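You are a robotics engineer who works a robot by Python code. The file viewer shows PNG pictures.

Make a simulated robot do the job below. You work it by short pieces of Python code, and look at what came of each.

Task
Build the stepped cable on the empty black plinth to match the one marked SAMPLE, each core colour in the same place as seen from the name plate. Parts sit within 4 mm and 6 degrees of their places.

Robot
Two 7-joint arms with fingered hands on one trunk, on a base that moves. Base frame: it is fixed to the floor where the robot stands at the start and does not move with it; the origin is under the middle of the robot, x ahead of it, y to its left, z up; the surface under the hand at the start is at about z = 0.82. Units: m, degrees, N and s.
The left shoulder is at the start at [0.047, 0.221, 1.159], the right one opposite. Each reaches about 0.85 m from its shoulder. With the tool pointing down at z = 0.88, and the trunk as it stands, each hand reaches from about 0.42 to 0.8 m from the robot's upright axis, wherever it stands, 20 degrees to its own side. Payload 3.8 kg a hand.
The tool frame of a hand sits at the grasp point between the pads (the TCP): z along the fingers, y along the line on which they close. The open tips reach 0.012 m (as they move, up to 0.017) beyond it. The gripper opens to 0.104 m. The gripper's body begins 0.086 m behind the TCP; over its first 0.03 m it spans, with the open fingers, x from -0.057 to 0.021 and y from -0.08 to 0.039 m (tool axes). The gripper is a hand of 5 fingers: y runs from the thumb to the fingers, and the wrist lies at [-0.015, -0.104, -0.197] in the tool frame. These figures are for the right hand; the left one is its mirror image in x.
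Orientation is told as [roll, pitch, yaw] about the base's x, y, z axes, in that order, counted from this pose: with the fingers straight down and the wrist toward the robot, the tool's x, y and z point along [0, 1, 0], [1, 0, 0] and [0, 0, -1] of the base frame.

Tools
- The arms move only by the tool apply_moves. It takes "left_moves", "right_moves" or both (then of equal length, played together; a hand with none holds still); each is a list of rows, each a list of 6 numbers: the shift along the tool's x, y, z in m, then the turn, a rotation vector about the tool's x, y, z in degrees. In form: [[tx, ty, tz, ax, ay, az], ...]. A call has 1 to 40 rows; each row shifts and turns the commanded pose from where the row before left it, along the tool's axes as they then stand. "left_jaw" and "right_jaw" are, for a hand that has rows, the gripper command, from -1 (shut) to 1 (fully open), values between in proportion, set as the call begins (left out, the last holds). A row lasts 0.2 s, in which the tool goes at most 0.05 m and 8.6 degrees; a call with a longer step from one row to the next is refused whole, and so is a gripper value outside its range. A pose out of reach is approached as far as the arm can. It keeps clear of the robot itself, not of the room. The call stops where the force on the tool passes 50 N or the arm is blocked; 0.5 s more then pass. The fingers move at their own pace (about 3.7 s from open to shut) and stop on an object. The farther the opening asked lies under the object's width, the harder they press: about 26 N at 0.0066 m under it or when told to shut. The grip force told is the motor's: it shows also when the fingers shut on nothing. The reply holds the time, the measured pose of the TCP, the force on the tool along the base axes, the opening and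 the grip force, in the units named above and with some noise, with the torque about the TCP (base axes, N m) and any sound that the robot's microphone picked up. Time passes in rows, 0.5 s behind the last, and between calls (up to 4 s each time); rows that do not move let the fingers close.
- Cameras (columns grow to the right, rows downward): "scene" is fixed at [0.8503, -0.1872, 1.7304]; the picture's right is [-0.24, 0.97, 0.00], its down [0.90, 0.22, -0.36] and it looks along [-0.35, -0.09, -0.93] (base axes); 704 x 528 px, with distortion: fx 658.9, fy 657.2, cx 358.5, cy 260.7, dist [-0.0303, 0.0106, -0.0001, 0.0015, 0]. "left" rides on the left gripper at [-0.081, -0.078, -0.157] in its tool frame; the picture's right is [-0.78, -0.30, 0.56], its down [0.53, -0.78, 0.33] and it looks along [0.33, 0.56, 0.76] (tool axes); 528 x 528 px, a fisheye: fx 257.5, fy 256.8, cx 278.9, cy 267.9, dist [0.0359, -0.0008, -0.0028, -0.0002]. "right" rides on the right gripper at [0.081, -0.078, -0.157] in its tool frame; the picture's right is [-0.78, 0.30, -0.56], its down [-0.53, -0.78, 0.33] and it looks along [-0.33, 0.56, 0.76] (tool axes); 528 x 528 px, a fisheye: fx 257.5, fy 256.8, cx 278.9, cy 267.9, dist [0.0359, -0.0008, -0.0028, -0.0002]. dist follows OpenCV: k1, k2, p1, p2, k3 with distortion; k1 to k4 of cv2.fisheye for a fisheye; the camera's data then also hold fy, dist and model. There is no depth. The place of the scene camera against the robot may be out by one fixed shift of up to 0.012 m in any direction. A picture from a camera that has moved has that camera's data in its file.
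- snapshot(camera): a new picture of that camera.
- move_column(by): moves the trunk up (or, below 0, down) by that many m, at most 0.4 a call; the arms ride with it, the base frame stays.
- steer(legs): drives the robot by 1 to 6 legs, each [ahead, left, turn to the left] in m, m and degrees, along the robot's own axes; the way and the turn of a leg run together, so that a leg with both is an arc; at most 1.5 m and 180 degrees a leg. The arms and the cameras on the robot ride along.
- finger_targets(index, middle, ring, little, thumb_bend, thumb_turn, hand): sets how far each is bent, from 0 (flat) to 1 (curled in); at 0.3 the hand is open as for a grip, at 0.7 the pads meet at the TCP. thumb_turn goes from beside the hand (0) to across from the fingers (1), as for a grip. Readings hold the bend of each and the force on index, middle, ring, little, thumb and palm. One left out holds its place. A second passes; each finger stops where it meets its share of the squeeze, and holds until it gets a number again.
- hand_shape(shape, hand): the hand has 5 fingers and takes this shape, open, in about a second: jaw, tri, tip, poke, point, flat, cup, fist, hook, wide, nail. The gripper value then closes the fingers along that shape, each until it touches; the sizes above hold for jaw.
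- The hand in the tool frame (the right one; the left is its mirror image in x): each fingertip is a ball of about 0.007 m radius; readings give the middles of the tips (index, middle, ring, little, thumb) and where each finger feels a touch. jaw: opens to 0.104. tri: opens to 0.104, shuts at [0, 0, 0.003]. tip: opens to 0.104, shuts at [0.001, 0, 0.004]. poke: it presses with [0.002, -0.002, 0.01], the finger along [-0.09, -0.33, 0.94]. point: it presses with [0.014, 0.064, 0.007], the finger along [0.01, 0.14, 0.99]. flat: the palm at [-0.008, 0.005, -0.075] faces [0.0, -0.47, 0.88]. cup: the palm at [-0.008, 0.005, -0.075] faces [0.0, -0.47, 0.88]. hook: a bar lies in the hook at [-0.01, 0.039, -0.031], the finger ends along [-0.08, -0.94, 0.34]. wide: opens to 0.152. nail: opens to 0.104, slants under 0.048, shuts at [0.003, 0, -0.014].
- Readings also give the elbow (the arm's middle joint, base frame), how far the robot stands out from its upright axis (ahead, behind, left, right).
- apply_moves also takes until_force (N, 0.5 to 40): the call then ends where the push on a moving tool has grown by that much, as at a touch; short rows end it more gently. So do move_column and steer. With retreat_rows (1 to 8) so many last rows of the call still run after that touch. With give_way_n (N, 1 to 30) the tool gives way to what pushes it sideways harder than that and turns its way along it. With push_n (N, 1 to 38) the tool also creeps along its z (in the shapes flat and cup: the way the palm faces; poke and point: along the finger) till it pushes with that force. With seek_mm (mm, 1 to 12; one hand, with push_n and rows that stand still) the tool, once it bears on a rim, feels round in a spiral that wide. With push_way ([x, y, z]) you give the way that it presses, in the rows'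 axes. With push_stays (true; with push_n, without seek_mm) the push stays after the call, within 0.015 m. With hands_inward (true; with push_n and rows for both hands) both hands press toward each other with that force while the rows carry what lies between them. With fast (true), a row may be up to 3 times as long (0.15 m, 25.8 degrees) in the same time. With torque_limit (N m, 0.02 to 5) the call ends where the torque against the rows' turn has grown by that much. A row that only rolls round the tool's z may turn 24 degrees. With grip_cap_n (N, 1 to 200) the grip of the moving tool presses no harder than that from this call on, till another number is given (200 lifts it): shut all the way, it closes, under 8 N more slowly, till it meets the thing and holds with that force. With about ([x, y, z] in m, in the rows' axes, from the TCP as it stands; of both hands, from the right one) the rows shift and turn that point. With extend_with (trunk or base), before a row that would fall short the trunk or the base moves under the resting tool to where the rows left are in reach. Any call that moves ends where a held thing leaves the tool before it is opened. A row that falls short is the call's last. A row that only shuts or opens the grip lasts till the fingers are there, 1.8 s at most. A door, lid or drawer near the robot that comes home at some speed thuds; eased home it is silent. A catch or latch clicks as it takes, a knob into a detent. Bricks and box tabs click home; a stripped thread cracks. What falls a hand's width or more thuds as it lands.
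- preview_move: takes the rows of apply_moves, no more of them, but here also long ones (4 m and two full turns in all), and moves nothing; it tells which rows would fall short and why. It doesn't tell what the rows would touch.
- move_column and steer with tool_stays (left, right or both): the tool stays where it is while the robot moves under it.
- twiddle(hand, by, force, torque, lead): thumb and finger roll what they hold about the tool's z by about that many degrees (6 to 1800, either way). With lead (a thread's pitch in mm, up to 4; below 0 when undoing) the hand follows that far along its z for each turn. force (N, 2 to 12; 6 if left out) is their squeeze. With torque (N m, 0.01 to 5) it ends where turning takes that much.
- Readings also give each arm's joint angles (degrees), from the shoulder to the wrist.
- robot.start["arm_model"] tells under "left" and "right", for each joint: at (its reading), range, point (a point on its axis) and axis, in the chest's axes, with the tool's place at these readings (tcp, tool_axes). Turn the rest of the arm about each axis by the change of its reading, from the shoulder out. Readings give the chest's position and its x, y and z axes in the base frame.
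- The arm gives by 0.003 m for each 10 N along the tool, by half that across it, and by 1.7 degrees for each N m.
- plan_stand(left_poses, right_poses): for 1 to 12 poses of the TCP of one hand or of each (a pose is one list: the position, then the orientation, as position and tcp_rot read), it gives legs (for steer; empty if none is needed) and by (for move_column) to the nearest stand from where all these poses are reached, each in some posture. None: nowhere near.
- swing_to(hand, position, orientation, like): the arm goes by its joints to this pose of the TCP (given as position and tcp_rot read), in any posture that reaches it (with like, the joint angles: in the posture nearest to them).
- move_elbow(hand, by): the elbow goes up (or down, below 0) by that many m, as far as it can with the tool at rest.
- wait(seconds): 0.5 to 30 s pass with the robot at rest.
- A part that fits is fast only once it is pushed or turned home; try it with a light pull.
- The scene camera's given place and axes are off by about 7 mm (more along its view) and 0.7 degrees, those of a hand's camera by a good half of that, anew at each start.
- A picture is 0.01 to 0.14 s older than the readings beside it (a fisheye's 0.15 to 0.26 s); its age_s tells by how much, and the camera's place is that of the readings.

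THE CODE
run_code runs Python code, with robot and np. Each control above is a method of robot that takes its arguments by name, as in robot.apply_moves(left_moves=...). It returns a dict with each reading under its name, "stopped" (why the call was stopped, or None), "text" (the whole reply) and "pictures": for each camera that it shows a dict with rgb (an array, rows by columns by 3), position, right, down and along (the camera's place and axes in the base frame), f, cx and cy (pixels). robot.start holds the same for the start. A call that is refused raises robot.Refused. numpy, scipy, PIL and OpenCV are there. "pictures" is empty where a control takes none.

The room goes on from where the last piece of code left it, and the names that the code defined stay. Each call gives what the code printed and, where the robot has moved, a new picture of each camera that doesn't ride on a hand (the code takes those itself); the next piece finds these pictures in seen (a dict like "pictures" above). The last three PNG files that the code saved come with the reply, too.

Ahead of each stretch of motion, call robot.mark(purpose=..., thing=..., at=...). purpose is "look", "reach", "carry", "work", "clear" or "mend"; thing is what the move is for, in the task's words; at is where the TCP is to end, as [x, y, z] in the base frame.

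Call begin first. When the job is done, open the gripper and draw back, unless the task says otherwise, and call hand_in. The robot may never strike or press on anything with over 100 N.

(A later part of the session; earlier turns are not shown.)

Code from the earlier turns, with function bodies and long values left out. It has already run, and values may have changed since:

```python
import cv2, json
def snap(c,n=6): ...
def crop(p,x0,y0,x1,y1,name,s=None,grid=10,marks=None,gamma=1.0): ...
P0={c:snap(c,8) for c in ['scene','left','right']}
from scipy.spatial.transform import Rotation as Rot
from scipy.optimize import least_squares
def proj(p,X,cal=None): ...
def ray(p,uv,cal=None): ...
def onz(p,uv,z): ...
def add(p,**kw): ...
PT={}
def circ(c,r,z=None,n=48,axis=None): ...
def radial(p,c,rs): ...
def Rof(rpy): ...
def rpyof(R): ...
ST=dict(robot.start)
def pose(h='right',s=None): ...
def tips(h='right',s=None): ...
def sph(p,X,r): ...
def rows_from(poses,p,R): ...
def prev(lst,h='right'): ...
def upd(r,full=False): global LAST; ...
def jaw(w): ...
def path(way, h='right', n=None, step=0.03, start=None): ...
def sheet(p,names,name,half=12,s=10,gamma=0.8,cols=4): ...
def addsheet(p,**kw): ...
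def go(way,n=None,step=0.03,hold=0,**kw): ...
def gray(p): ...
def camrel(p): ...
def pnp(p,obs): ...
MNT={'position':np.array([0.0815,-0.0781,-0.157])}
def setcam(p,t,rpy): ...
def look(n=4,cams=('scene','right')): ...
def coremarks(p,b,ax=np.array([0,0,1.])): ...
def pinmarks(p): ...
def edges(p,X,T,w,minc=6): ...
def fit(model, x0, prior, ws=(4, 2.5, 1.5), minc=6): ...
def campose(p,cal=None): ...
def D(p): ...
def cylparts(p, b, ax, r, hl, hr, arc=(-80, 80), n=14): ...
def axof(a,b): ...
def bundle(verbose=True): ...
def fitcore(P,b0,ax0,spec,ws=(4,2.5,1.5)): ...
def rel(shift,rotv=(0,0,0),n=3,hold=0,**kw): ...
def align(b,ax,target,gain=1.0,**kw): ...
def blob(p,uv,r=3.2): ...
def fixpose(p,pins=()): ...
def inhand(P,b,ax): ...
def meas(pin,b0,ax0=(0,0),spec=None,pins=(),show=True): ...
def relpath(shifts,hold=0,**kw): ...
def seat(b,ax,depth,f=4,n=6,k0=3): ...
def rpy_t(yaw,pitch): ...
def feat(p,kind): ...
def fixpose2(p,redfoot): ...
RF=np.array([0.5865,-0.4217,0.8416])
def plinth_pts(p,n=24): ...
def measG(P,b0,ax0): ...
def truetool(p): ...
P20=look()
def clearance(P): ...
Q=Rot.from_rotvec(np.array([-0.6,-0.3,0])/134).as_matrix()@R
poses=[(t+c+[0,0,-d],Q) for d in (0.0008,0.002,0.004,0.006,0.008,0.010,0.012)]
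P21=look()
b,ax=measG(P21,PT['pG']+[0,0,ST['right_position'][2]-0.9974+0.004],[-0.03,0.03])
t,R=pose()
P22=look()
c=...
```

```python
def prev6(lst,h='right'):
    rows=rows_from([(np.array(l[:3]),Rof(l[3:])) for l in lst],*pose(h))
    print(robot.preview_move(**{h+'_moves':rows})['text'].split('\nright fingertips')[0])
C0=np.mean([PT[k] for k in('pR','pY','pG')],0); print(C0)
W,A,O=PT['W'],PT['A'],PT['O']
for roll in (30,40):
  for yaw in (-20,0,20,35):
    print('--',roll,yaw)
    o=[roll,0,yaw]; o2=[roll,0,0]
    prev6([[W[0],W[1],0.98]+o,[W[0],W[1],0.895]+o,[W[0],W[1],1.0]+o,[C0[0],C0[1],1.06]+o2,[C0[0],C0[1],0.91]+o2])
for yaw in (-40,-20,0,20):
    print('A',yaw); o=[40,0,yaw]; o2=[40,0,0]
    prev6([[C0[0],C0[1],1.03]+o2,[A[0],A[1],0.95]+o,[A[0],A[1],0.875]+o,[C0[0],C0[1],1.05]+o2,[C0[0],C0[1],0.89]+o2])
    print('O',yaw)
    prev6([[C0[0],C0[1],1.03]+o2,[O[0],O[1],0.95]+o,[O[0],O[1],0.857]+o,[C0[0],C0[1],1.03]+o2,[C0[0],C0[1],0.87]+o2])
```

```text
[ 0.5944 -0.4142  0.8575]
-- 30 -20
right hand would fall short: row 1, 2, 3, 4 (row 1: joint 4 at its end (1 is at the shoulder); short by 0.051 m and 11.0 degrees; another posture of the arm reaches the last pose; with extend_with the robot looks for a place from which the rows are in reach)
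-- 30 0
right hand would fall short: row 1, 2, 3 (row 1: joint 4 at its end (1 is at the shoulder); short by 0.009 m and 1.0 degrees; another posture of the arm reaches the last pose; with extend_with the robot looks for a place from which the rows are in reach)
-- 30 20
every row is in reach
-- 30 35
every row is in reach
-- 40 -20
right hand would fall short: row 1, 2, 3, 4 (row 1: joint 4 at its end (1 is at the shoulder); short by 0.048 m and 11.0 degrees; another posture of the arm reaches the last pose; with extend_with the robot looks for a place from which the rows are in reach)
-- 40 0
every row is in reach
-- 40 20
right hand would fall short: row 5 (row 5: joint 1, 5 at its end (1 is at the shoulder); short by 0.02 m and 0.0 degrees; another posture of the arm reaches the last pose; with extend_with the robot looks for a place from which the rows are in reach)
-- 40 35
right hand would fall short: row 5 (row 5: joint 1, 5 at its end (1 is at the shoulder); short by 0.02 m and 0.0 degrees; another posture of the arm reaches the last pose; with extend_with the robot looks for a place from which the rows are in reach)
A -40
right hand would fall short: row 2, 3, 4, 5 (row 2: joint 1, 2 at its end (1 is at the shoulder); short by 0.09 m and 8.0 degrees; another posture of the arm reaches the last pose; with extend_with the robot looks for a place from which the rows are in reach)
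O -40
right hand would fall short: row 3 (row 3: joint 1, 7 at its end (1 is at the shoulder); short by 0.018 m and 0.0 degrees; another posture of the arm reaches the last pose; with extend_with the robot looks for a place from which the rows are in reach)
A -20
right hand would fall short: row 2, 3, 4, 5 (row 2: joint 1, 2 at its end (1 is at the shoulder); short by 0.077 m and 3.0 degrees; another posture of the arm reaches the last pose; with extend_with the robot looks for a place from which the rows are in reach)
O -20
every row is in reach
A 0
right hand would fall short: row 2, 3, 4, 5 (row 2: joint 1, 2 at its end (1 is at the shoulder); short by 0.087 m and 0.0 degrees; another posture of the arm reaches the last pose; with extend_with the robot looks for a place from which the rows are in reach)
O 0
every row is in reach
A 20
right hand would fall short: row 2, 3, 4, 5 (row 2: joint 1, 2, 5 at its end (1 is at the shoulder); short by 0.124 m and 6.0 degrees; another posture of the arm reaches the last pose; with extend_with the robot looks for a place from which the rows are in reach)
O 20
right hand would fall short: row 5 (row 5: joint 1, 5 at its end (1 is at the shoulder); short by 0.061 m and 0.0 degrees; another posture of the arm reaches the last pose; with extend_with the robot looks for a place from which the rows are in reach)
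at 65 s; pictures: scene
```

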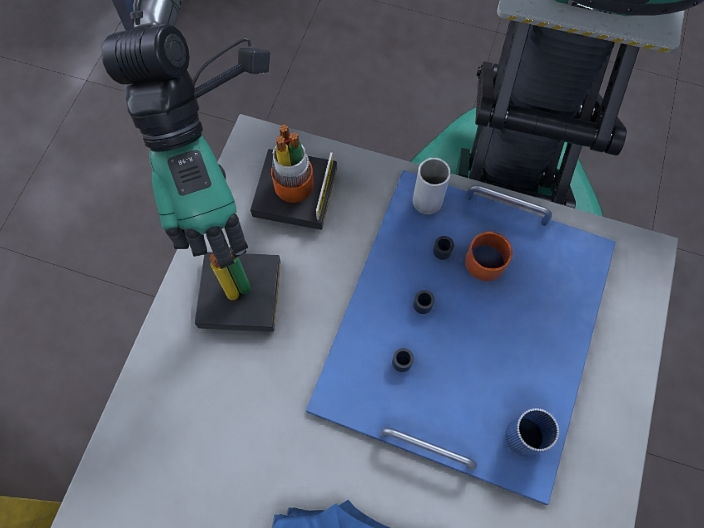

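```python
AM=robot.start['arm_model']['right']; Q0=np.array(AM['at']); RNG=np.array(AM['range']); AP=np.array(AM['point']); AA=np.array(AM['axis']); AA/=np.linalg.norm(AA,axis=1)[:,None]
def fk(q,full=False):
    R=np.eye(3); t=np.zeros(3); pts=[]
    for i in range(7):
        pts.append(R@AP[i]+t)
        Ri=cv2.Rodrigues(AA[i]*np.radians(q[i]-Q0[i]))[0]; t=t+R@(AP[i]-Ri@AP[i]); R=R@Ri
    Rc=np.array(ST['chest axes']).T; pc=np.array(ST['chest position'])
    p=pc+Rc@(R@AM['tcp']+t); RR=Rc@R@np.array(AM['tool_axes']).T
    return (p,RR,pc+np.array(pts)@Rc.T) if full else (p,RR)
p_,R_=fk(ST['right_joint angles']); print(p_,rpyof(R_),ST['right_position'],ST['right_tcp_rot'])
def ik(l,q0):
    tp,tR=np.array(l[:3]),Rof(l[3:]); mid=RNG.mean(1); hw=(RNG[:,1]-RNG[:,0])/2
    def f(q):
        p,R=fk(q); return np.r_[(p-tp)*1000,Rot.from_matrix(tR.T@R).as_rotvec(degrees=True)*5,1.0*((q-mid)/hw)**4]
    s=least_squares(f,np.clip(q0,RNG[:,0]+1,RNG[:,1]-1),bounds=(RNG[:,0],RNG[:,1]),max_nfev=150)
    return s.x,np.linalg.norm(s.fun[:6])
poses={'Wup':[W[0],W[1],1.0,40,0,10],'W':[W[0],W[1],0.895,40,0,10],'Pup':[C0[0],C0[1],1.06,40,0,0],'P':[C0[0],C0[1],0.87,40,0,0],
 'A0':[A[0],A[1],0.875,40,0,0],'A20':[A[0],A[1],0.875,40,0,20],'A-20':[A[0],A[1],0.875,40,0,-20],'O':[O[0],O[1],0.857,40,0,10]}
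for n,l in poses.items():
    for q0 in ([-45,115,49,77,100,-40,0],[60,45,-30,90,60,-40,30]):
        q,e=ik(l,np.array(q0,float)); print(n,q.round(0),round(e,1),'elbow',fk(q,True)[2][3].round(3))
```

```text
[ 0.5907 -0.4015  1.0306] [-3.3749 -3.0549 37.1262] [0.5897, -0.401, 1.0289] [-3.3, -3.0, 37.2]
Wup [-10.  60.  24. 138.  88. -63.  36.] 0.0 elbow [ 0.031 -0.479  1.021]
Wup [ 77. 101. -75. 138. 107. -34.  31.] 0.0 elbow [ 0.026 -0.513  1.175]
W [-16.  47.  14. 133.  76. -59.  22.] 0.0 elbow [-0.003 -0.438  0.968]
W [ 45.  95. -64. 133.  99. -18.  25.] 0.0 elbow [ 0.058 -0.514  1.167]
Pup [-51. 112.  51.  65. 149. -56.  -9.] 0.0 elbow [ 0.168 -0.483  1.212]
Pup [ 66.  63. -31.  65. 103. -74.   6.] 0.0 elbow [ 0.186 -0.474  1.103]
P [-66. 112.  44.  70. 164. -36. -28.] 31.3 elbow [ 0.178 -0.483  1.176]
P [ 41.  48. -11.  58.  92. -68. -11.] 0.0 elbow [ 0.182 -0.435  1.01 ]
A0 [-66. 147.  49.  89.  55.  -9. 109.] 94.4 elbow [ 0.299 -0.361  1.214]
A0 [ 69.  18. -64.  59.  66. -37.  45.] 0.0 elbow [ 0.305 -0.287  1.036]
A20 [-66. 147.  49.  84. 164. -11. -11.] 111.8 elbow [ 0.299 -0.361  1.213]
A20 [ 75.   5. -52.  28.  93. -51.  -7.] 0.0 elbow [ 0.325 -0.222  1.064]
A-20 [-66. 147.  51.  95.  35. -25. 141.] 95.4 elbow [ 0.299 -0.361  1.214]
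A-20 [ 63.  17. -60.  71.  29. -47.  86.] 0.0 elbow [ 0.292 -0.284  1.01 ]
O [-53. 137.  24. 119. 133.  14.  20.] 0.0 elbow [ 0.254 -0.41   1.245]
O [ 32.  58. -44. 119.  61. -39.  49.] 0.0 elbow [ 0.138 -0.456  1.009]
at 65 s; pictures: none, as the robot has not moved
```

```python
Wup=[W[0]+0.02,W[1]-0.015,1.02,40,0,12]
def ik2(l,q0,w=0.004):
    tp,tR=np.array(l[:3]),Rof(l[3:]); q0=np.array(q0,float)
    def f(q):
        p,R=fk(q); return np.r_[(p-tp)*1000,Rot.from_matrix(tR.T@R).as_rotvec(degrees=True)*5,w*(q-q0)]
    s=least_squares(f,np.clip(q0,RNG[:,0]+1,RNG[:,1]-1),bounds=(RNG[:,0],RNG[:,1]),max_nfev=400); return s.x,np.linalg.norm(s.fun[:6])
qW,e=ik2(Wup,[35,75,-25,135,90,-50,25]); print(qW,e)
qa=np.array(ST['right_joint angles'])
for u in np.linspace(0,1,11):
    p_,R_,J=fk(qa+(qW-qa)*u,True); print(p_.round(3),rpyof(R_).round(0),'wrist',J[5].round(3),'elbow',J[3].round(3),'cam',(p_+R_@MNT['position']).round(3))
```

```text
[ 44.8023 101.5357 -40.4849 131.4553 121.9215 -34.2419  20.1237] 0.0006294110043525061
[ 0.591 -0.402  1.031] [-3. -3. 37.] wrist [ 0.501 -0.473  1.223] elbow [ 0.172 -0.477  1.23 ] cam [ 0.467 -0.381  1.178]
[ 0.575 -0.397  1.036] [-2. -3. 34.] wrist [ 0.484 -0.468  1.228] elbow [ 0.156 -0.482  1.239] cam [ 0.455 -0.373  1.186]
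[ 0.557 -0.391  1.037] [ 0. -3. 30.] wrist [ 0.466 -0.463  1.229] elbow [ 0.138 -0.486  1.246] cam [ 0.443 -0.365  1.191]
[ 0.539 -0.382  1.036] [ 3. -3. 26.] wrist [ 0.448 -0.457  1.226] elbow [ 0.121 -0.49   1.249] cam [ 0.429 -0.356  1.193]
[ 0.52  -0.369  1.032] [ 7. -3. 23.] wrist [ 0.429 -0.45   1.219] elbow [ 0.105 -0.494  1.25 ] cam [ 0.416 -0.347  1.193]
[ 0.502 -0.352  1.027] [12. -3. 20.] wrist [ 0.411 -0.442  1.211] elbow [ 0.089 -0.498  1.247] cam [ 0.403 -0.336  1.192]
[ 0.483 -0.329  1.022] [17. -3. 17.] wrist [ 0.394 -0.43   1.2  ] elbow [ 0.075 -0.501  1.241] cam [ 0.389 -0.323  1.191]
[ 0.464 -0.302  1.018] [22. -3. 15.] wrist [ 0.377 -0.416  1.189] elbow [ 0.063 -0.504  1.234] cam [ 0.376 -0.308  1.19 ]
[ 0.445 -0.271  1.016] [28. -2. 13.] wrist [ 0.36  -0.398  1.179] elbow [ 0.053 -0.507  1.225] cam [ 0.362 -0.291  1.189]
[ 0.424 -0.235  1.016] [34. -1. 12.] wrist [ 0.344 -0.377  1.169] elbow [ 0.046 -0.509  1.215] cam [ 0.348 -0.272  1.19 ]
[ 0.401 -0.197  1.02 ] [40.  0. 12.] wrist [ 0.328 -0.354  1.161] elbow [ 0.041 -0.511  1.204] cam [ 0.333 -0.251  1.193]
at 65 s; pictures: none, as the robot has not moved
```

```python
def ik3(l,q0,ez):
    tp,tR=np.array(l[:3]),Rof(l[3:]); q0=np.array(q0,float)
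    def f(q):
        p,R,J=fk(q,True); return np.r_[(p-tp)*1000,Rot.from_matrix(tR.T@R).as_rotvec(degrees=True)*5,(J[3][2]-ez)*200]
    s=least_squares(f,np.clip(q0,RNG[:,0]+1,RNG[:,1]-1),bounds=(RNG[:,0],RNG[:,1]),max_nfev=400); return s.x,np.linalg.norm(s.fun)
Wup=[W[0]+0.03,W[1]-0.02,1.03,40,0,12]
for ez in (1.12,1.08,1.04,1.0):
  for q0 in ([35,75,-25,135,90,-50,25],[-10,60,24,138,88,-63,36]):
    q,e=ik3(Wup,q0,ez); T=np.array([fk(qa+(q-qa)*u)[0] for u in np.linspace(0,1,9)])
    print(ez,q.round(0),round(e,2)); print('   ',T.round(3).tolist())
```

```text
1.12 [-25.  80.  38. 129. 107. -50.  29.] 0.0
    [[0.591, -0.402, 1.031], [0.567, -0.387, 1.023], [0.544, -0.369, 1.016], [0.522, -0.348, 1.012], [0.5, -0.323, 1.009], [0.478, -0.296, 1.01], [0.456, -0.266, 1.013], [0.434, -0.235, 1.02], [0.411, -0.202, 1.03]]
1.12 [-25.  80.  38. 129. 107. -50.  29.] 0.0
    [[0.591, -0.402, 1.031], [0.567, -0.387, 1.023], [0.544, -0.369, 1.016], [0.522, -0.348, 1.012], [0.5, -0.323, 1.009], [0.478, -0.296, 1.01], [0.456, -0.266, 1.013], [0.434, -0.235, 1.02], [0.411, -0.202, 1.03]]
1.08 [ -6.  73.  23. 129. 101. -58.  32.] 0.0
    [[0.591, -0.402, 1.031], [0.562, -0.399, 1.025], [0.536, -0.389, 1.018], [0.511, -0.372, 1.012], [0.489, -0.348, 1.008], [0.469, -0.318, 1.007], [0.45, -0.283, 1.009], [0.431, -0.244, 1.017], [0.411, -0.202, 1.03]]
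1.08 [ -6.  73.  23. 129. 101. -58.  32.] 0.0
    [[0.591, -0.402, 1.031], [0.562, -0.399, 1.025], [0.536, -0.389, 1.018], [0.511, -0.372, 1.012], [0.489, -0.348, 1.008], [0.469, -0.318, 1.007], [0.45, -0.283, 1.009], [0.431, -0.244, 1.017], [0.411, -0.202, 1.03]]
1.04 [  2.  65.  18. 129.  95. -66.  33.] 0.0
    [[0.591, -0.402, 1.031], [0.557, -0.408, 1.025], [0.526, -0.404, 1.018], [0.5, -0.389, 1.01], [0.477, -0.365, 1.003], [0.458, -0.333, 1.001], [0.442, -0.294, 1.004], [0.427, -0.249, 1.013], [0.411, -0.202, 1.03]]
1.04 [  2.  65.  18. 129.  95. -66.  33.] 0.0
    [[0.591, -0.402, 1.031], [0.557, -0.408, 1.025], [0.526, -0.404, 1.018], [0.5, -0.389, 1.01], [0.477, -0.365, 1.003], [0.458, -0.333, 1.001], [0.442, -0.294, 1.004], [0.427, -0.249, 1.013], [0.411, -0.202, 1.03]]
1.0 [  8.  55.  17. 129.  90. -75.  33.] 0.0
    [[0.591, -0.402, 1.031], [0.552, -0.416, 1.025], [0.517, -0.416, 1.016], [0.487, -0.404, 1.006], [0.464, -0.379, 0.997], [0.447, -0.344, 0.993], [0.434, -0.302, 0.997], [0.423, -0.253, 1.009], [0.411, -0.202, 1.03]]
1.0 [  8.  55.  17. 129.  90. -75.  33.] 0.0
    [[0.591, -0.402, 1.031], [0.552, -0.416, 1.025], [0.517, -0.416, 1.016], [0.487, -0.404, 1.006], [0.464, -0.379, 0.997], [0.447, -0.344, 0.993], [0.434, -0.302, 0.997], [0.423, -0.253, 1.009], [0.411, -0.202, 1.03]]
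at 65 s; pictures: none, as the robot has not moved
```

```python
Wup=[W[0]+0.03,W[1]-0.02,1.05,40,0,12]
qW,e=ik3(Wup,[-6,73,23,129,101,-58,32],1.07); print(qW,e)
robot.mark(purpose='reach',thing='white inner sleeve',at=[float(W[0]),float(W[1]),0.895])
upd(robot.swing_to(hand='right',position=[float(v) for v in Wup[:3]],orientation=Wup[3:],like=[float(v) for v in qW]))
o=[40,0,12]; o2=[40,0,0]
prev6([[W[0],W[1],0.96]+o,[W[0],W[1],0.895]+o,[W[0]+.02,W[1],1.0]+o,[C0[0],C0[1],1.06]+o2,[C0[0],C0[1],0.91]+o2,[C0[0],C0[1],1.03]+o2,[A[0],A[1],0.95]+o2,[A[0],A[1],0.875]+o2,[C0[0],C0[1],1.05]+o2,[C0[0],C0[1],0.87]+o2])
P23=look()
p=P23['scene']; crop(p,195,230,270,305,'a.png',s=12,marks=sum([coremarks(p,PT[k]-[0,0,.016]) for k in('pR','pY','pG')],[]),gamma=.8)
p=P23['right']; crop(p,0,0,528,528,'b.png',grid=50,marks=[proj(p,circ(W,0.023)),proj(p,circ(O,0.03)),proj(p,circ(A,0.0265))])
```

```text
[  1.3871  70.7897  20.1779 128.7029 100.2346 -62.8551  33.9577] 2.0054737900838026e-13
stopped: None
clock: 66.7
right_position: [0.4111, -0.2024, 1.0506]
right_tcp_rot: [39.9, -0.1, 12.1]
right_contact_force: [0.0, 0.9, -0.2]
right_ft_torque: [-0.03, 0.03, 0.02]
right_gripper_width: 0.0255
right_grip_force: 0.0
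right_bend: [0.61, 0.61, 0.95, 0.96, 0.6, 1.0]
right_finger forces: [0.0, 0.1, 0.1, 0.0, 0.1, 0.0]
right_fingertips: [[0.0093, 0.0186, 0.0038], [-0.0079, 0.0191, 0.0038], [-0.0244, -0.0072, -0.0555], [-0.0375, -0.0089, -0.0623], [-0.0004, -0.0196, 0.0025]]
right_joint angles: [1.9, 71.2, 19.7, 128.5, 100.5, -62.7, 33.9]
right_elbow: [0.0675, -0.5022, 1.0729]
robot x, y, heading: [-0.0023, -0.0015, -0.0]
chest position: [0.0078, -0.0001, 1.164]
every row is in reach
given-derived mm [ 0.1555 -0.2303 -1.3865]
at 67 s; pictures: scene, a.png, b.png
```

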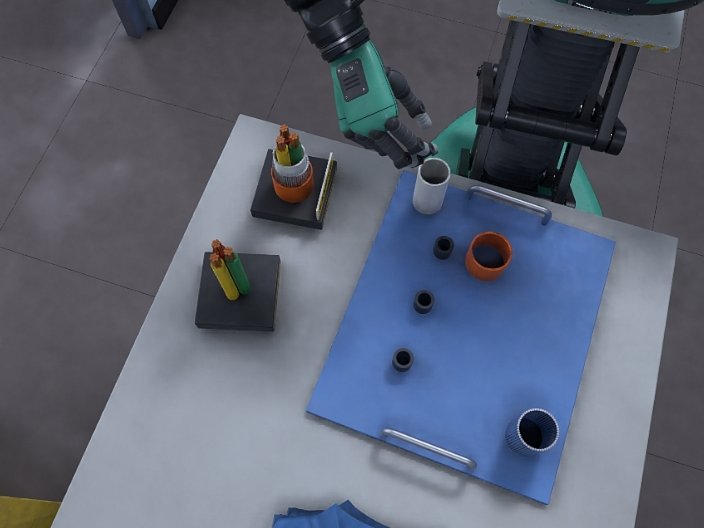

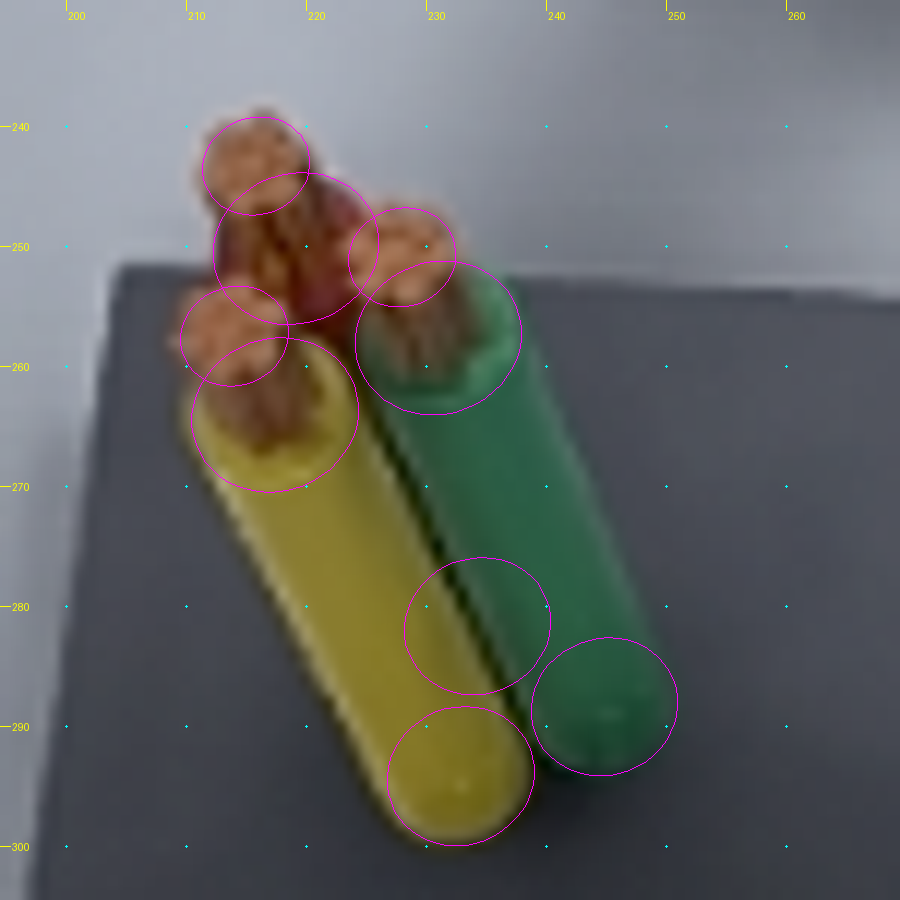

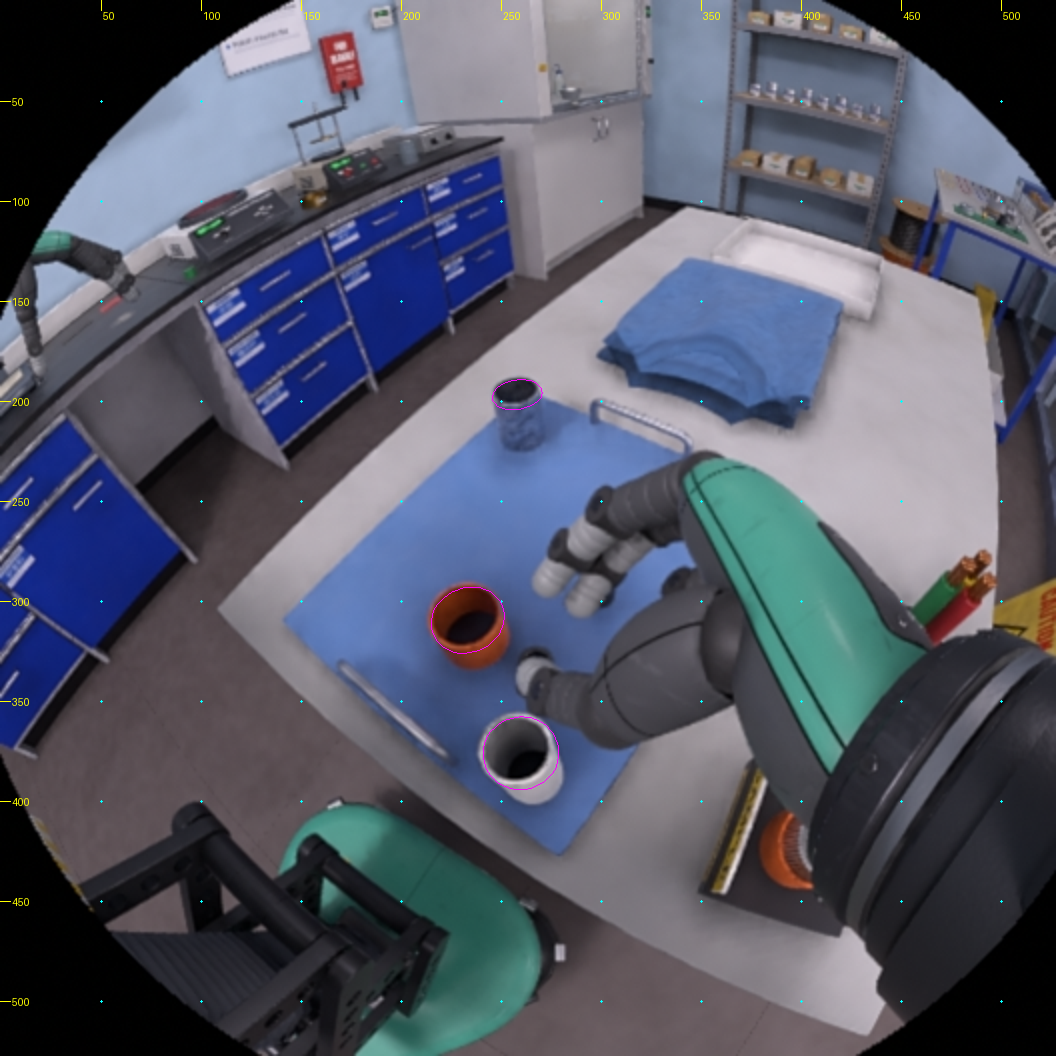

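```python
def grasp_tcp(c,z,o): return np.r_[c[:2],z]-Rof(o)@[0,0,0.0035]*np.array([1,1,0])
o=[40,0,12]
g=grasp_tcp(W+[-0.0005,0.002,0],0.894,o)
go([[g[0],g[1],0.94]+o],n=11,right_jaw=jaw(0.072),hold=1)
P24=look()
SL={'W':(0.0205,0.023,0.090),'A':(0.0238,0.0265,0.067),'O':(0.0274,0.030,0.0425)}
def slmarks(p,n,b,ax=np.array([0,0,1.])):
    ri,ro,h=SL[n]; b=np.array(b,float)
    return [proj(p,circ(b,ro,axis=ax)),proj(p,circ(b+ax*h,ro,axis=ax)),proj(p,circ(b+ax*h,ri,axis=ax))]
p=P24['right']; crop(p,200,240,350,400,'a.png',marks=slmarks(p,'W',np.r_[W[:2],0.8259])+[sph(p,X,0.007) for X in tips()[[0,1,4]]],gamma=.8)
S0=np.mean([PT[k] for k in('sR','sG','sY')],0); S0[2]=0.8416
p=P0['scene']; crop(p,255,115,330,215,'b.png',marks=sum([slmarks(p,n,S0)[1:2] for n in 'WAO'],[])+slmarks(p,'O',S0)[:1],gamma=.8)
```

```text
stopped: None
clock: 69.1
right_position: [0.3816, -0.1819, 0.9393]
right_tcp_rot: [39.9, -0.1, 12.2]
right_contact_force: [0.6, -0.8, 0.8]
right_ft_torque: [0.03, -0.02, -0.02]
right_gripper_width: 0.0707
right_grip_force: 0.0
right_bend: [0.42, 0.43, 0.95, 0.96, 0.43, 0.99]
right_finger forces: [0.1, 0.1, 0.0, 0.0, 0.0, 0.1]
right_fingertips: [[0.0086, 0.0432, 0.0044], [-0.0076, 0.0429, 0.0041], [-0.0244, -0.0072, -0.0555], [-0.0375, -0.0089, -0.0623], [0.0005, -0.0443, 0.003]]
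right_joint angles: [-15.4, 57.8, 18.1, 134.3, 84.9, -56.8, 27.0]
right_elbow: [0.0145, -0.4744, 1.0112]
right joints allow a turn about the tool's z of: [140.0, -200.0]
robot x, y, heading: [-0.0023, -0.0015, -0.0]
chest position: [0.0078, 0.0, 1.164]
given-derived mm [-0.5384 -0.7106 -1.0865]
at 69 s; pictures: scene, a.png, b.png
```

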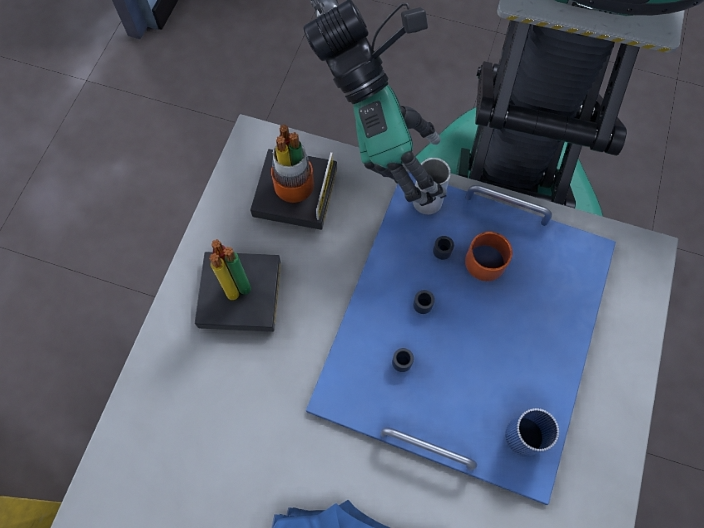

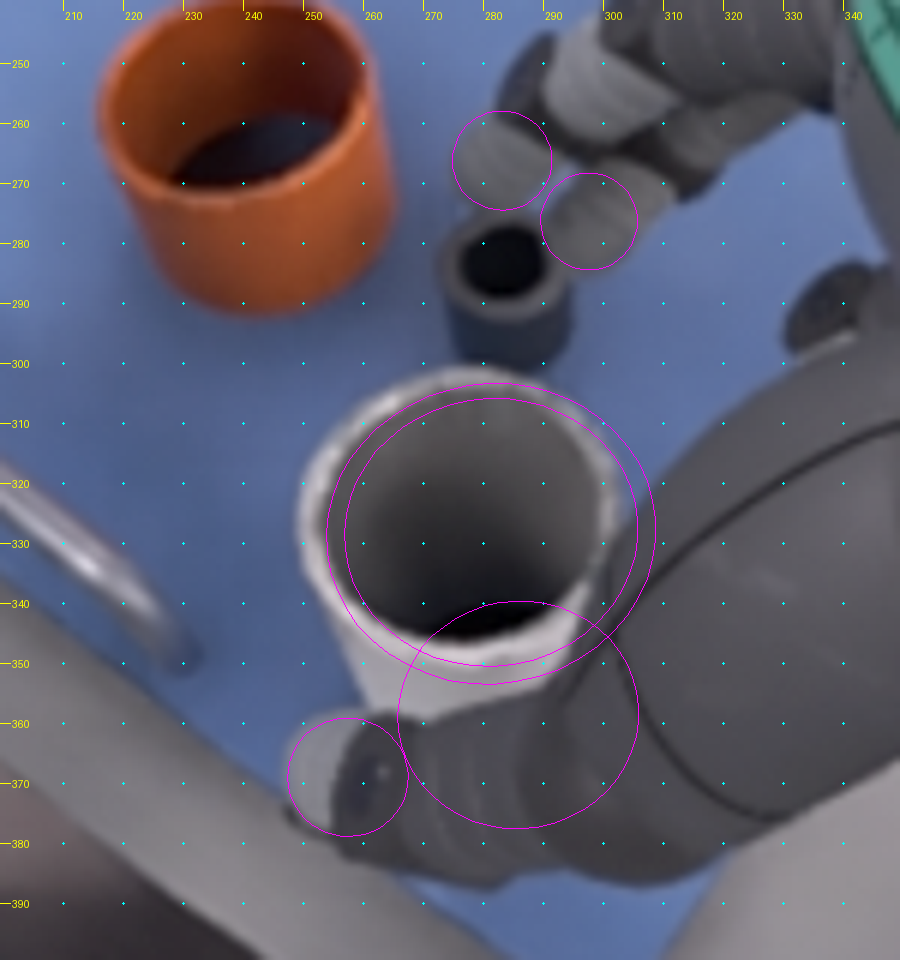

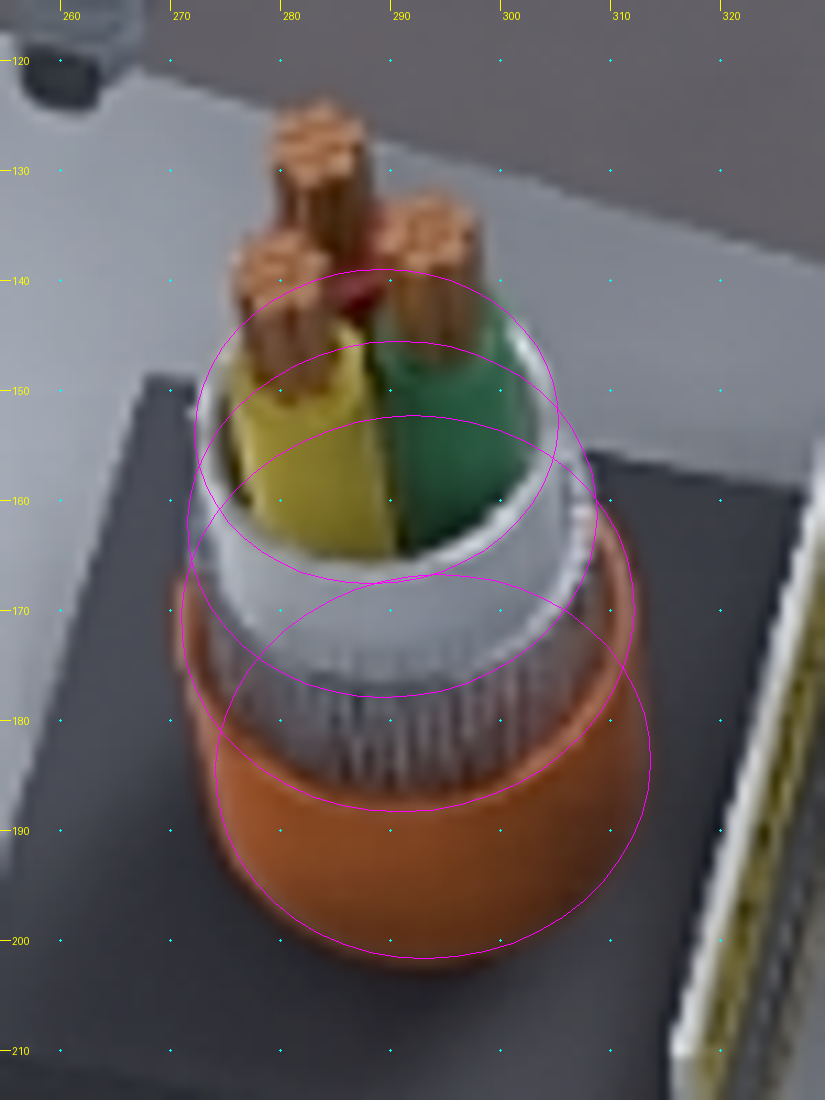

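```python
def ring(c,r,ax=np.array([0,0,1.]),a0=0,a1=360,n=40):
    e1=np.cross([0,1,0],ax); e1/=np.linalg.norm(e1); e2=np.cross(ax,e1); a=np.radians(np.linspace(a0,a1,n))
    return c+r*(np.outer(np.cos(a),e1)+np.outer(np.sin(a),e2)),-np.outer(np.sin(a),e1)+np.outer(np.cos(a),e2)
def circle_from(p,uvs,z,r=None):
    X=onz(p,uvs,z); s=least_squares(lambda x:np.hypot(X[:,0]-x[0],X[:,1]-x[1])-x[2],np.r_[X[:,:2].mean(0),0.025]); return s.x,np.abs(s.fun).max()
px=np.array([(297,525),(470,366),(618,500),(350,412),(570,405),(460,662),(340,615)])/6+[199.5,239.5]
for z in (0.911,0.916): print(z,circle_from(P24['right'],px,z))
p=P24['right']; sheet(p,['t00','t11','A','sG','s00','O'],'a.png',half=20,s=6)
```

```text
0.911 (array([ 0.3835, -0.1754,  0.0233]), np.float64(0.000333170694115259))
0.916 (array([ 0.3817, -0.1769,  0.0227]), np.float64(0.00032499798038472527))
at 69 s; pictures: a.png
```

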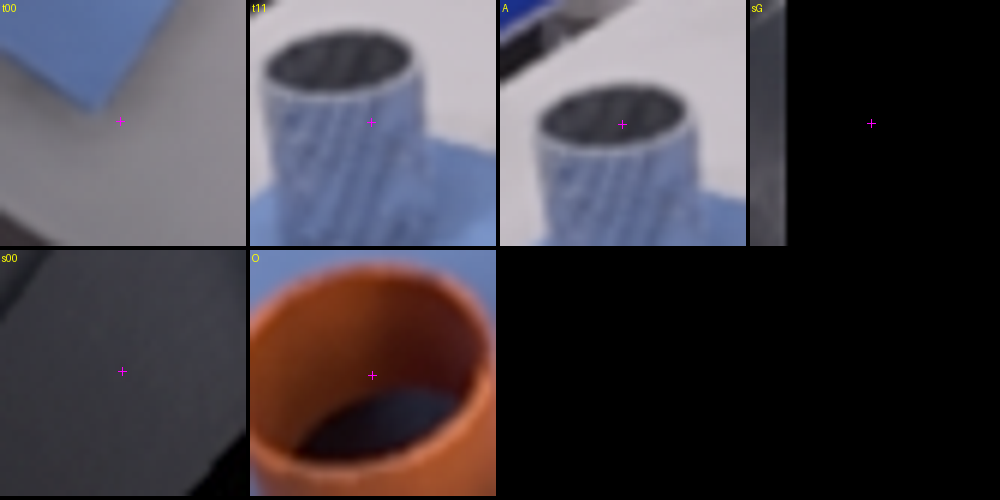

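```python
g=grasp_tcp(np.array([0.3822,-0.1765]),0.894,o)
go([[g[0],g[1],0.922]+o,list(g)+o],n=6)
upd(robot.apply_moves(right_moves=[[0]*6]*2,right_jaw=-1,grip_cap_n=12))
upd(robot.wait(seconds=1.0))
P25=look()
p=P25['right']; crop(p,200,230,360,400,'a.png',marks=slmarks(p,'W',[0.3822,-0.1765,0.8259])+[sph(p,X,0.007) for X in tips()[[0,1,4]]],gamma=.8)
p=P25['scene']; crop(p,360,110,480,230,'b.png',marks=slmarks(p,'W',np.r_[W[:2],0.8259]),gamma=.8)
```

```text
stopped: None
clock: 70.6
right_position: [0.3813, -0.1787, 0.8947]
right_tcp_rot: [40.3, -0.1, 11.9]
right_contact_force: [0.8, 0.2, 0.1]
right_ft_torque: [-0.03, -0.01, -0.01]
right_gripper_width: 0.0707
right_grip_force: 0.0
right_bend: [0.42, 0.43, 0.95, 0.96, 0.43, 0.99]
right_finger forces: [0.0, 0.0, 0.0, 0.0, 0.0, 0.0]
right_fingertips: [[0.0086, 0.0432, 0.0044], [-0.0076, 0.0429, 0.0041], [-0.0244, -0.0072, -0.0555], [-0.0375, -0.0089, -0.0623], [0.0005, -0.0443, 0.003]]
right_joint angles: [-17.2, 55.1, 12.4, 131.3, 81.3, -52.2, 22.5]
right_elbow: [0.0019, -0.466, 0.9994]
right joints allow a turn about the tool's z of: [140.0, -190.0]
robot x, y, heading: [-0.0023, -0.0015, -0.0]
chest position: [0.0079, 0.0, 1.1639]
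stopped: None
clock: 72.9
right_position: [0.3811, -0.1786, 0.8948]
right_tcp_rot: [40.3, -0.1, 11.9]
right_contact_force: [0.2, 0.8, -0.3]
right_mean force: [0.09, -0.02, -0.09]
right_ft_torque: [0.03, 0.0, 0.02]
right_gripper_width: 0.0389
right_grip_force: 11.7
right_bend: [0.56, 0.56, 0.99, 1.0, 0.55, 1.0]
right_finger forces: [5.4, 5.5, 0.0, 0.1, 10.8, 0.0]
right_fingertips: [[0.0092, 0.0248, 0.0043], [-0.0079, 0.0262, 0.0032], [-0.0254, -0.0071, -0.0618], [-0.0369, -0.0077, -0.0677], [0.0001, -0.0288, 0.0023]]
right_touch: [[0.0083, 0.0203, 0.0023], [-0.0071, 0.0224, 0.0038], -, -, [0.0001, -0.0238, 0.0029]]
right_joint angles: [-17.2, 55.2, 12.4, 131.4, 81.3, -52.2, 22.6]
right_elbow: [0.0019, -0.466, 0.9994]
right joints allow a turn about the tool's z of: [140.0, -190.0]
robot x, y, heading: [-0.0023, -0.0015, -0.0]
chest position: [0.0078, 0.0, 1.164]
stopped: None
clock: 73.9
right_position: [0.3813, -0.1786, 0.895]
right_tcp_rot: [40.3, -0.1, 11.9]
right_contact_force: [-0.1, -0.5, -0.1]
right_mean force: [-0.12, 0.29, 0.09]
right_ft_torque: [-0.02, 0.01, 0.0]
right_gripper_width: 0.0386
right_grip_force: 11.9
right_bend: [0.56, 0.56, 1.0, 1.0, 0.55, 1.0]
right_finger forces: [5.2, 5.7, 0.0, 0.0, 10.9, 0.1]
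right_fingertips: [[0.0092, 0.0248, 0.0043], [-0.009, 0.0259, 0.004], [-0.0249, -0.0042, -0.0665], [-0.0375, -0.0055, -0.0711], [0.0001, -0.0288, 0.0023]]
right_touch: [[0.0079, 0.0192, 0.0025], [-0.008, 0.0205, 0.0046], -, -, [0.0004, -0.0236, 0.0036]]
right_joint angles: [-17.2, 55.2, 12.4, 131.4, 81.3, -52.2, 22.6]
right_elbow: [0.0019, -0.466, 0.9994]
robot x, y, heading: [-0.0023, -0.0015, -0.0]
chest position: [0.0079, 0.0001, 1.164]
given-derived mm [-0.3061 -1.4914 -1.9157]
at 74 s; pictures: scene, a.png, b.png
```

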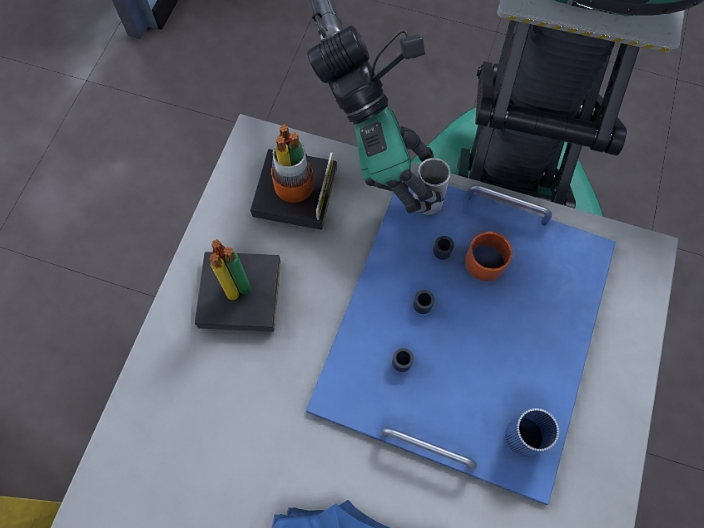

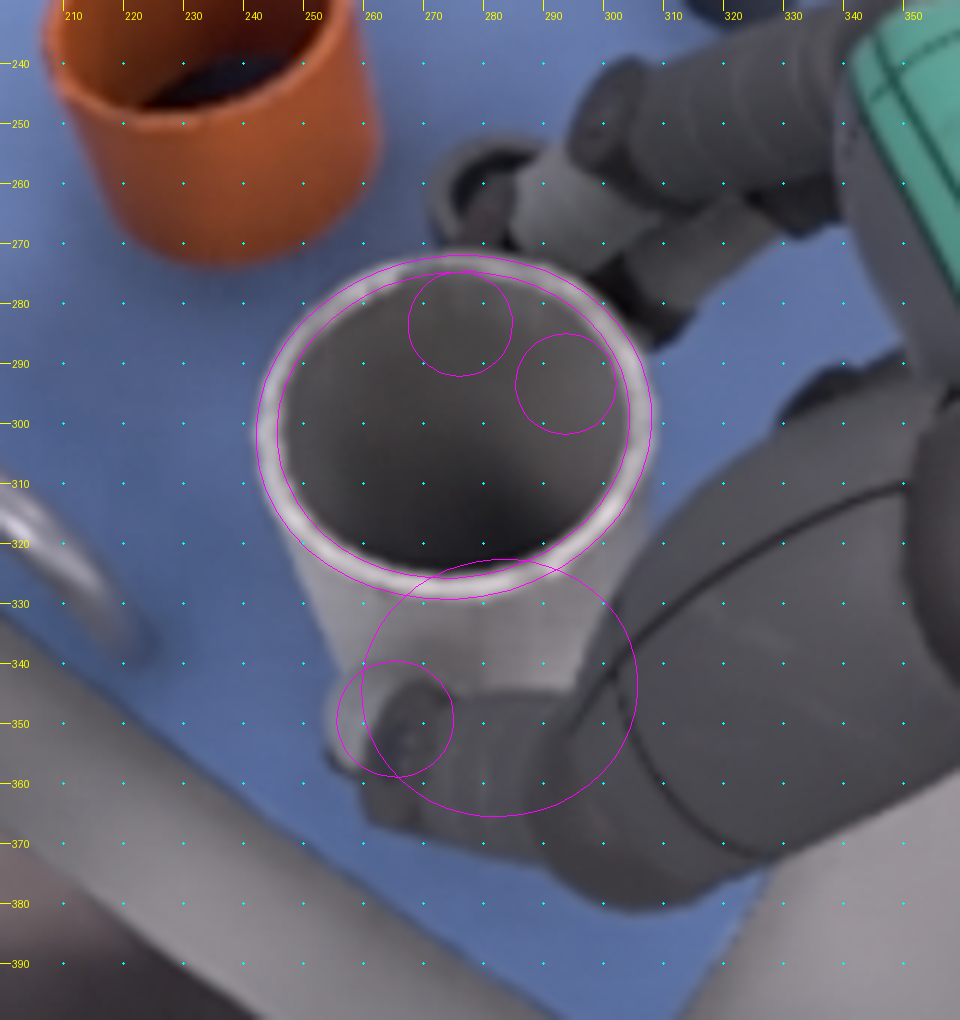

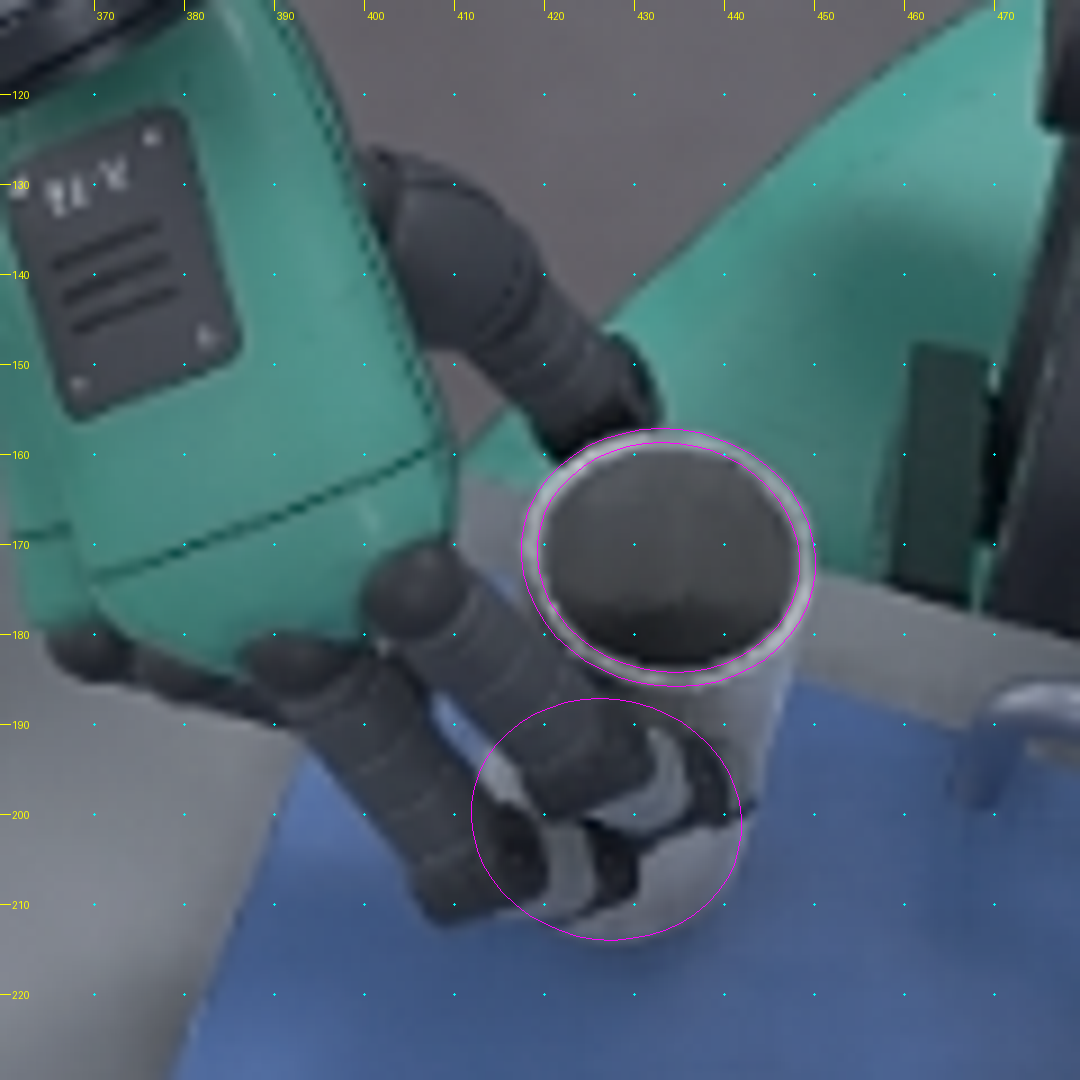

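```python
t,R=pose(); o2=[40,0,-5]
C=np.array([0.5946,-0.4145])
h=grasp_tcp(C+[0,0.003],1.063,o2)
robot.mark(purpose='carry',thing='white inner sleeve',at=[float(h[0]),float(h[1]),0.911])
way=[[t[0]+0.003,t[1],0.925,40,0,12],[0.44,-0.20,1.04,40,0,10],[h[0]-0.03,h[1]+0.04,1.08,40,0,-3],list(h)+o2]
tx=robot.preview_move(right_moves=path(way,n=22))['text']; print(tx)
assert 'every row' in tx
go(way,n=22,hold=2)
P26=look()
t,R=pose(); b=t+[0,0.002,-0.069]
p=P26['right']; crop(p,0,0,528,528,'a.png',grid=50,marks=slmarks(p,'W',b)+pinmarks(p)+[proj(p,PT[k]) for k in ['sG','sY','sR','t10','t00','O','A']],gamma=.8)
p=P26['scene']; crop(p,160,175,290,335,'b.png',marks=slmarks(p,'W',b),gamma=.8)
```

```text
every row is in reach
right fingertips at the last pose, as now bent (base frame): [[0.621, -0.407, 1.064], [0.621, -0.421, 1.053], [0.585, -0.475, 1.097], [0.582, -0.487, 1.093], [0.566, -0.41, 1.06]]
stopped: None
clock: 78.8
right_position: [0.5955, -0.4143, 1.0621]
right_tcp_rot: [39.7, 0.3, -4.9]
right_contact_force: [-0.5, 0.8, -1.7]
right_mean force: [0.32, 0.14, -0.56]
right_ft_torque: [0.0, 0.01, -0.02]
right_gripper_width: 0.0385
right_grip_force: 12.1
right_bend: [0.56, 0.56, 1.0, 1.0, 0.55, 1.0]
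right_finger forces: [5.1, 5.5, 0.0, 0.0, 11.0, 0.1]
right_fingertips: [[0.0095, 0.0231, 0.0043], [-0.009, 0.0259, 0.004], [-0.0249, -0.0042, -0.0665], [-0.0375, -0.0055, -0.0711], [0.0001, -0.0288, 0.0023]]
right_touch: [[0.0077, 0.0204, 0.0023], [-0.0086, 0.0215, 0.005], -, -, [-0.0003, -0.0241, 0.003]]
right_joint angles: [56.8, 58.9, -15.8, 70.4, 90.6, -76.6, 13.2]
right_elbow: [0.1846, -0.4658, 1.0745]
right joints allow a turn about the tool's z of: [100.0, -50.0]
robot x, y, heading: [-0.0023, -0.0015, -0.0]
chest position: [0.0079, -0.0001, 1.1642]
given-derived mm [-0.4782 -0.3505 -1.6619]
at 79 s; pictures: scene, a.png, b.png
```

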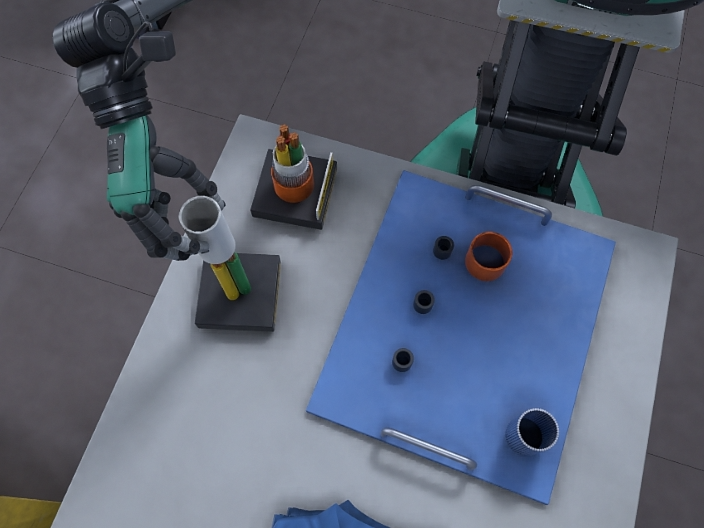

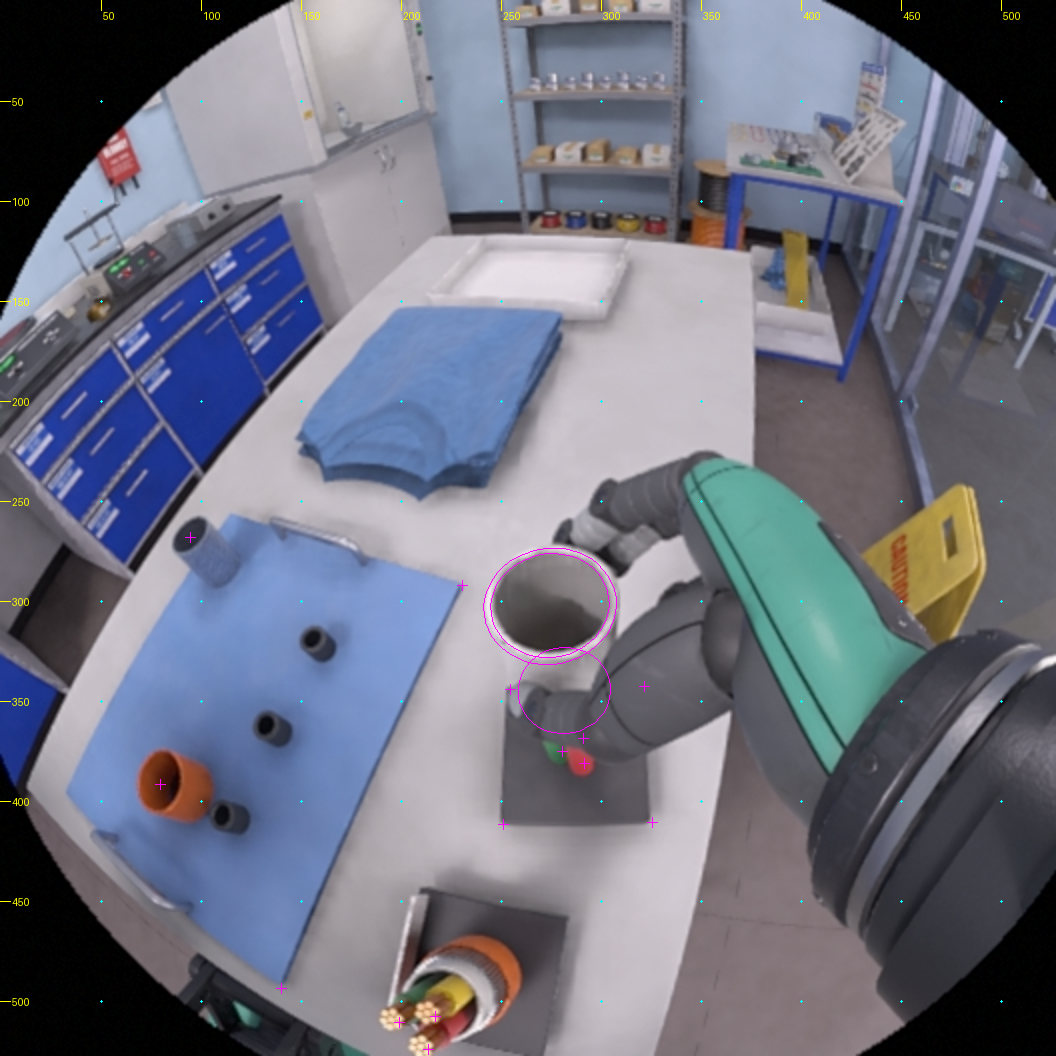

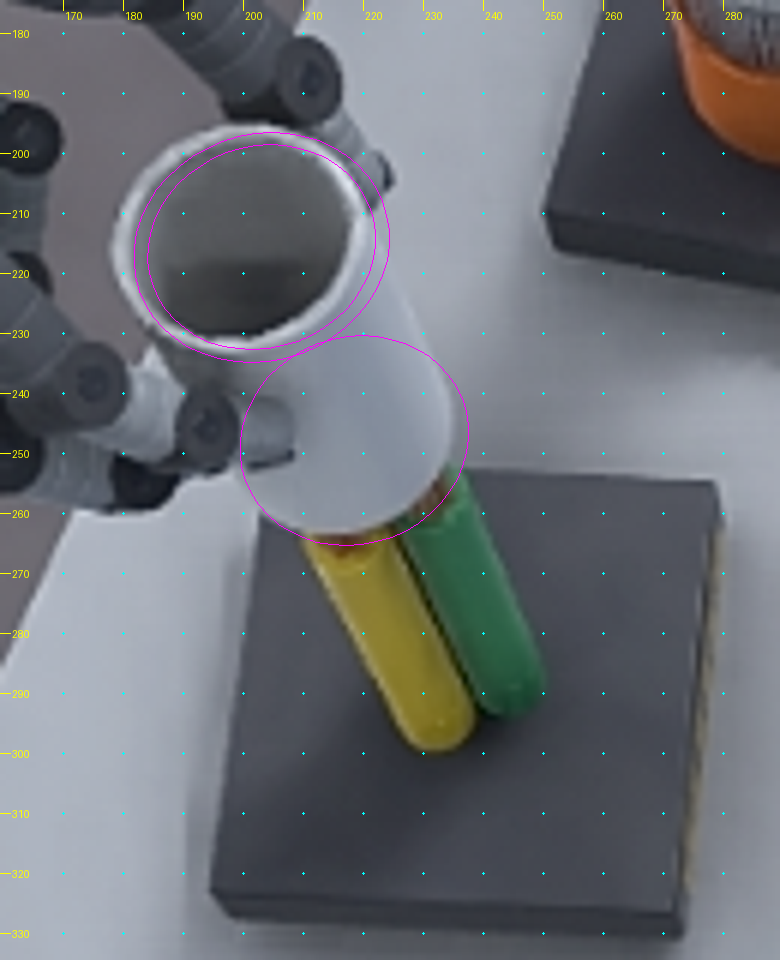

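```python
sheet(P26['right'],['c00','c01','c11','sG','sY','sR','t10','t00'],'a.png')
```

```text
at 79 s; pictures: a.png
```

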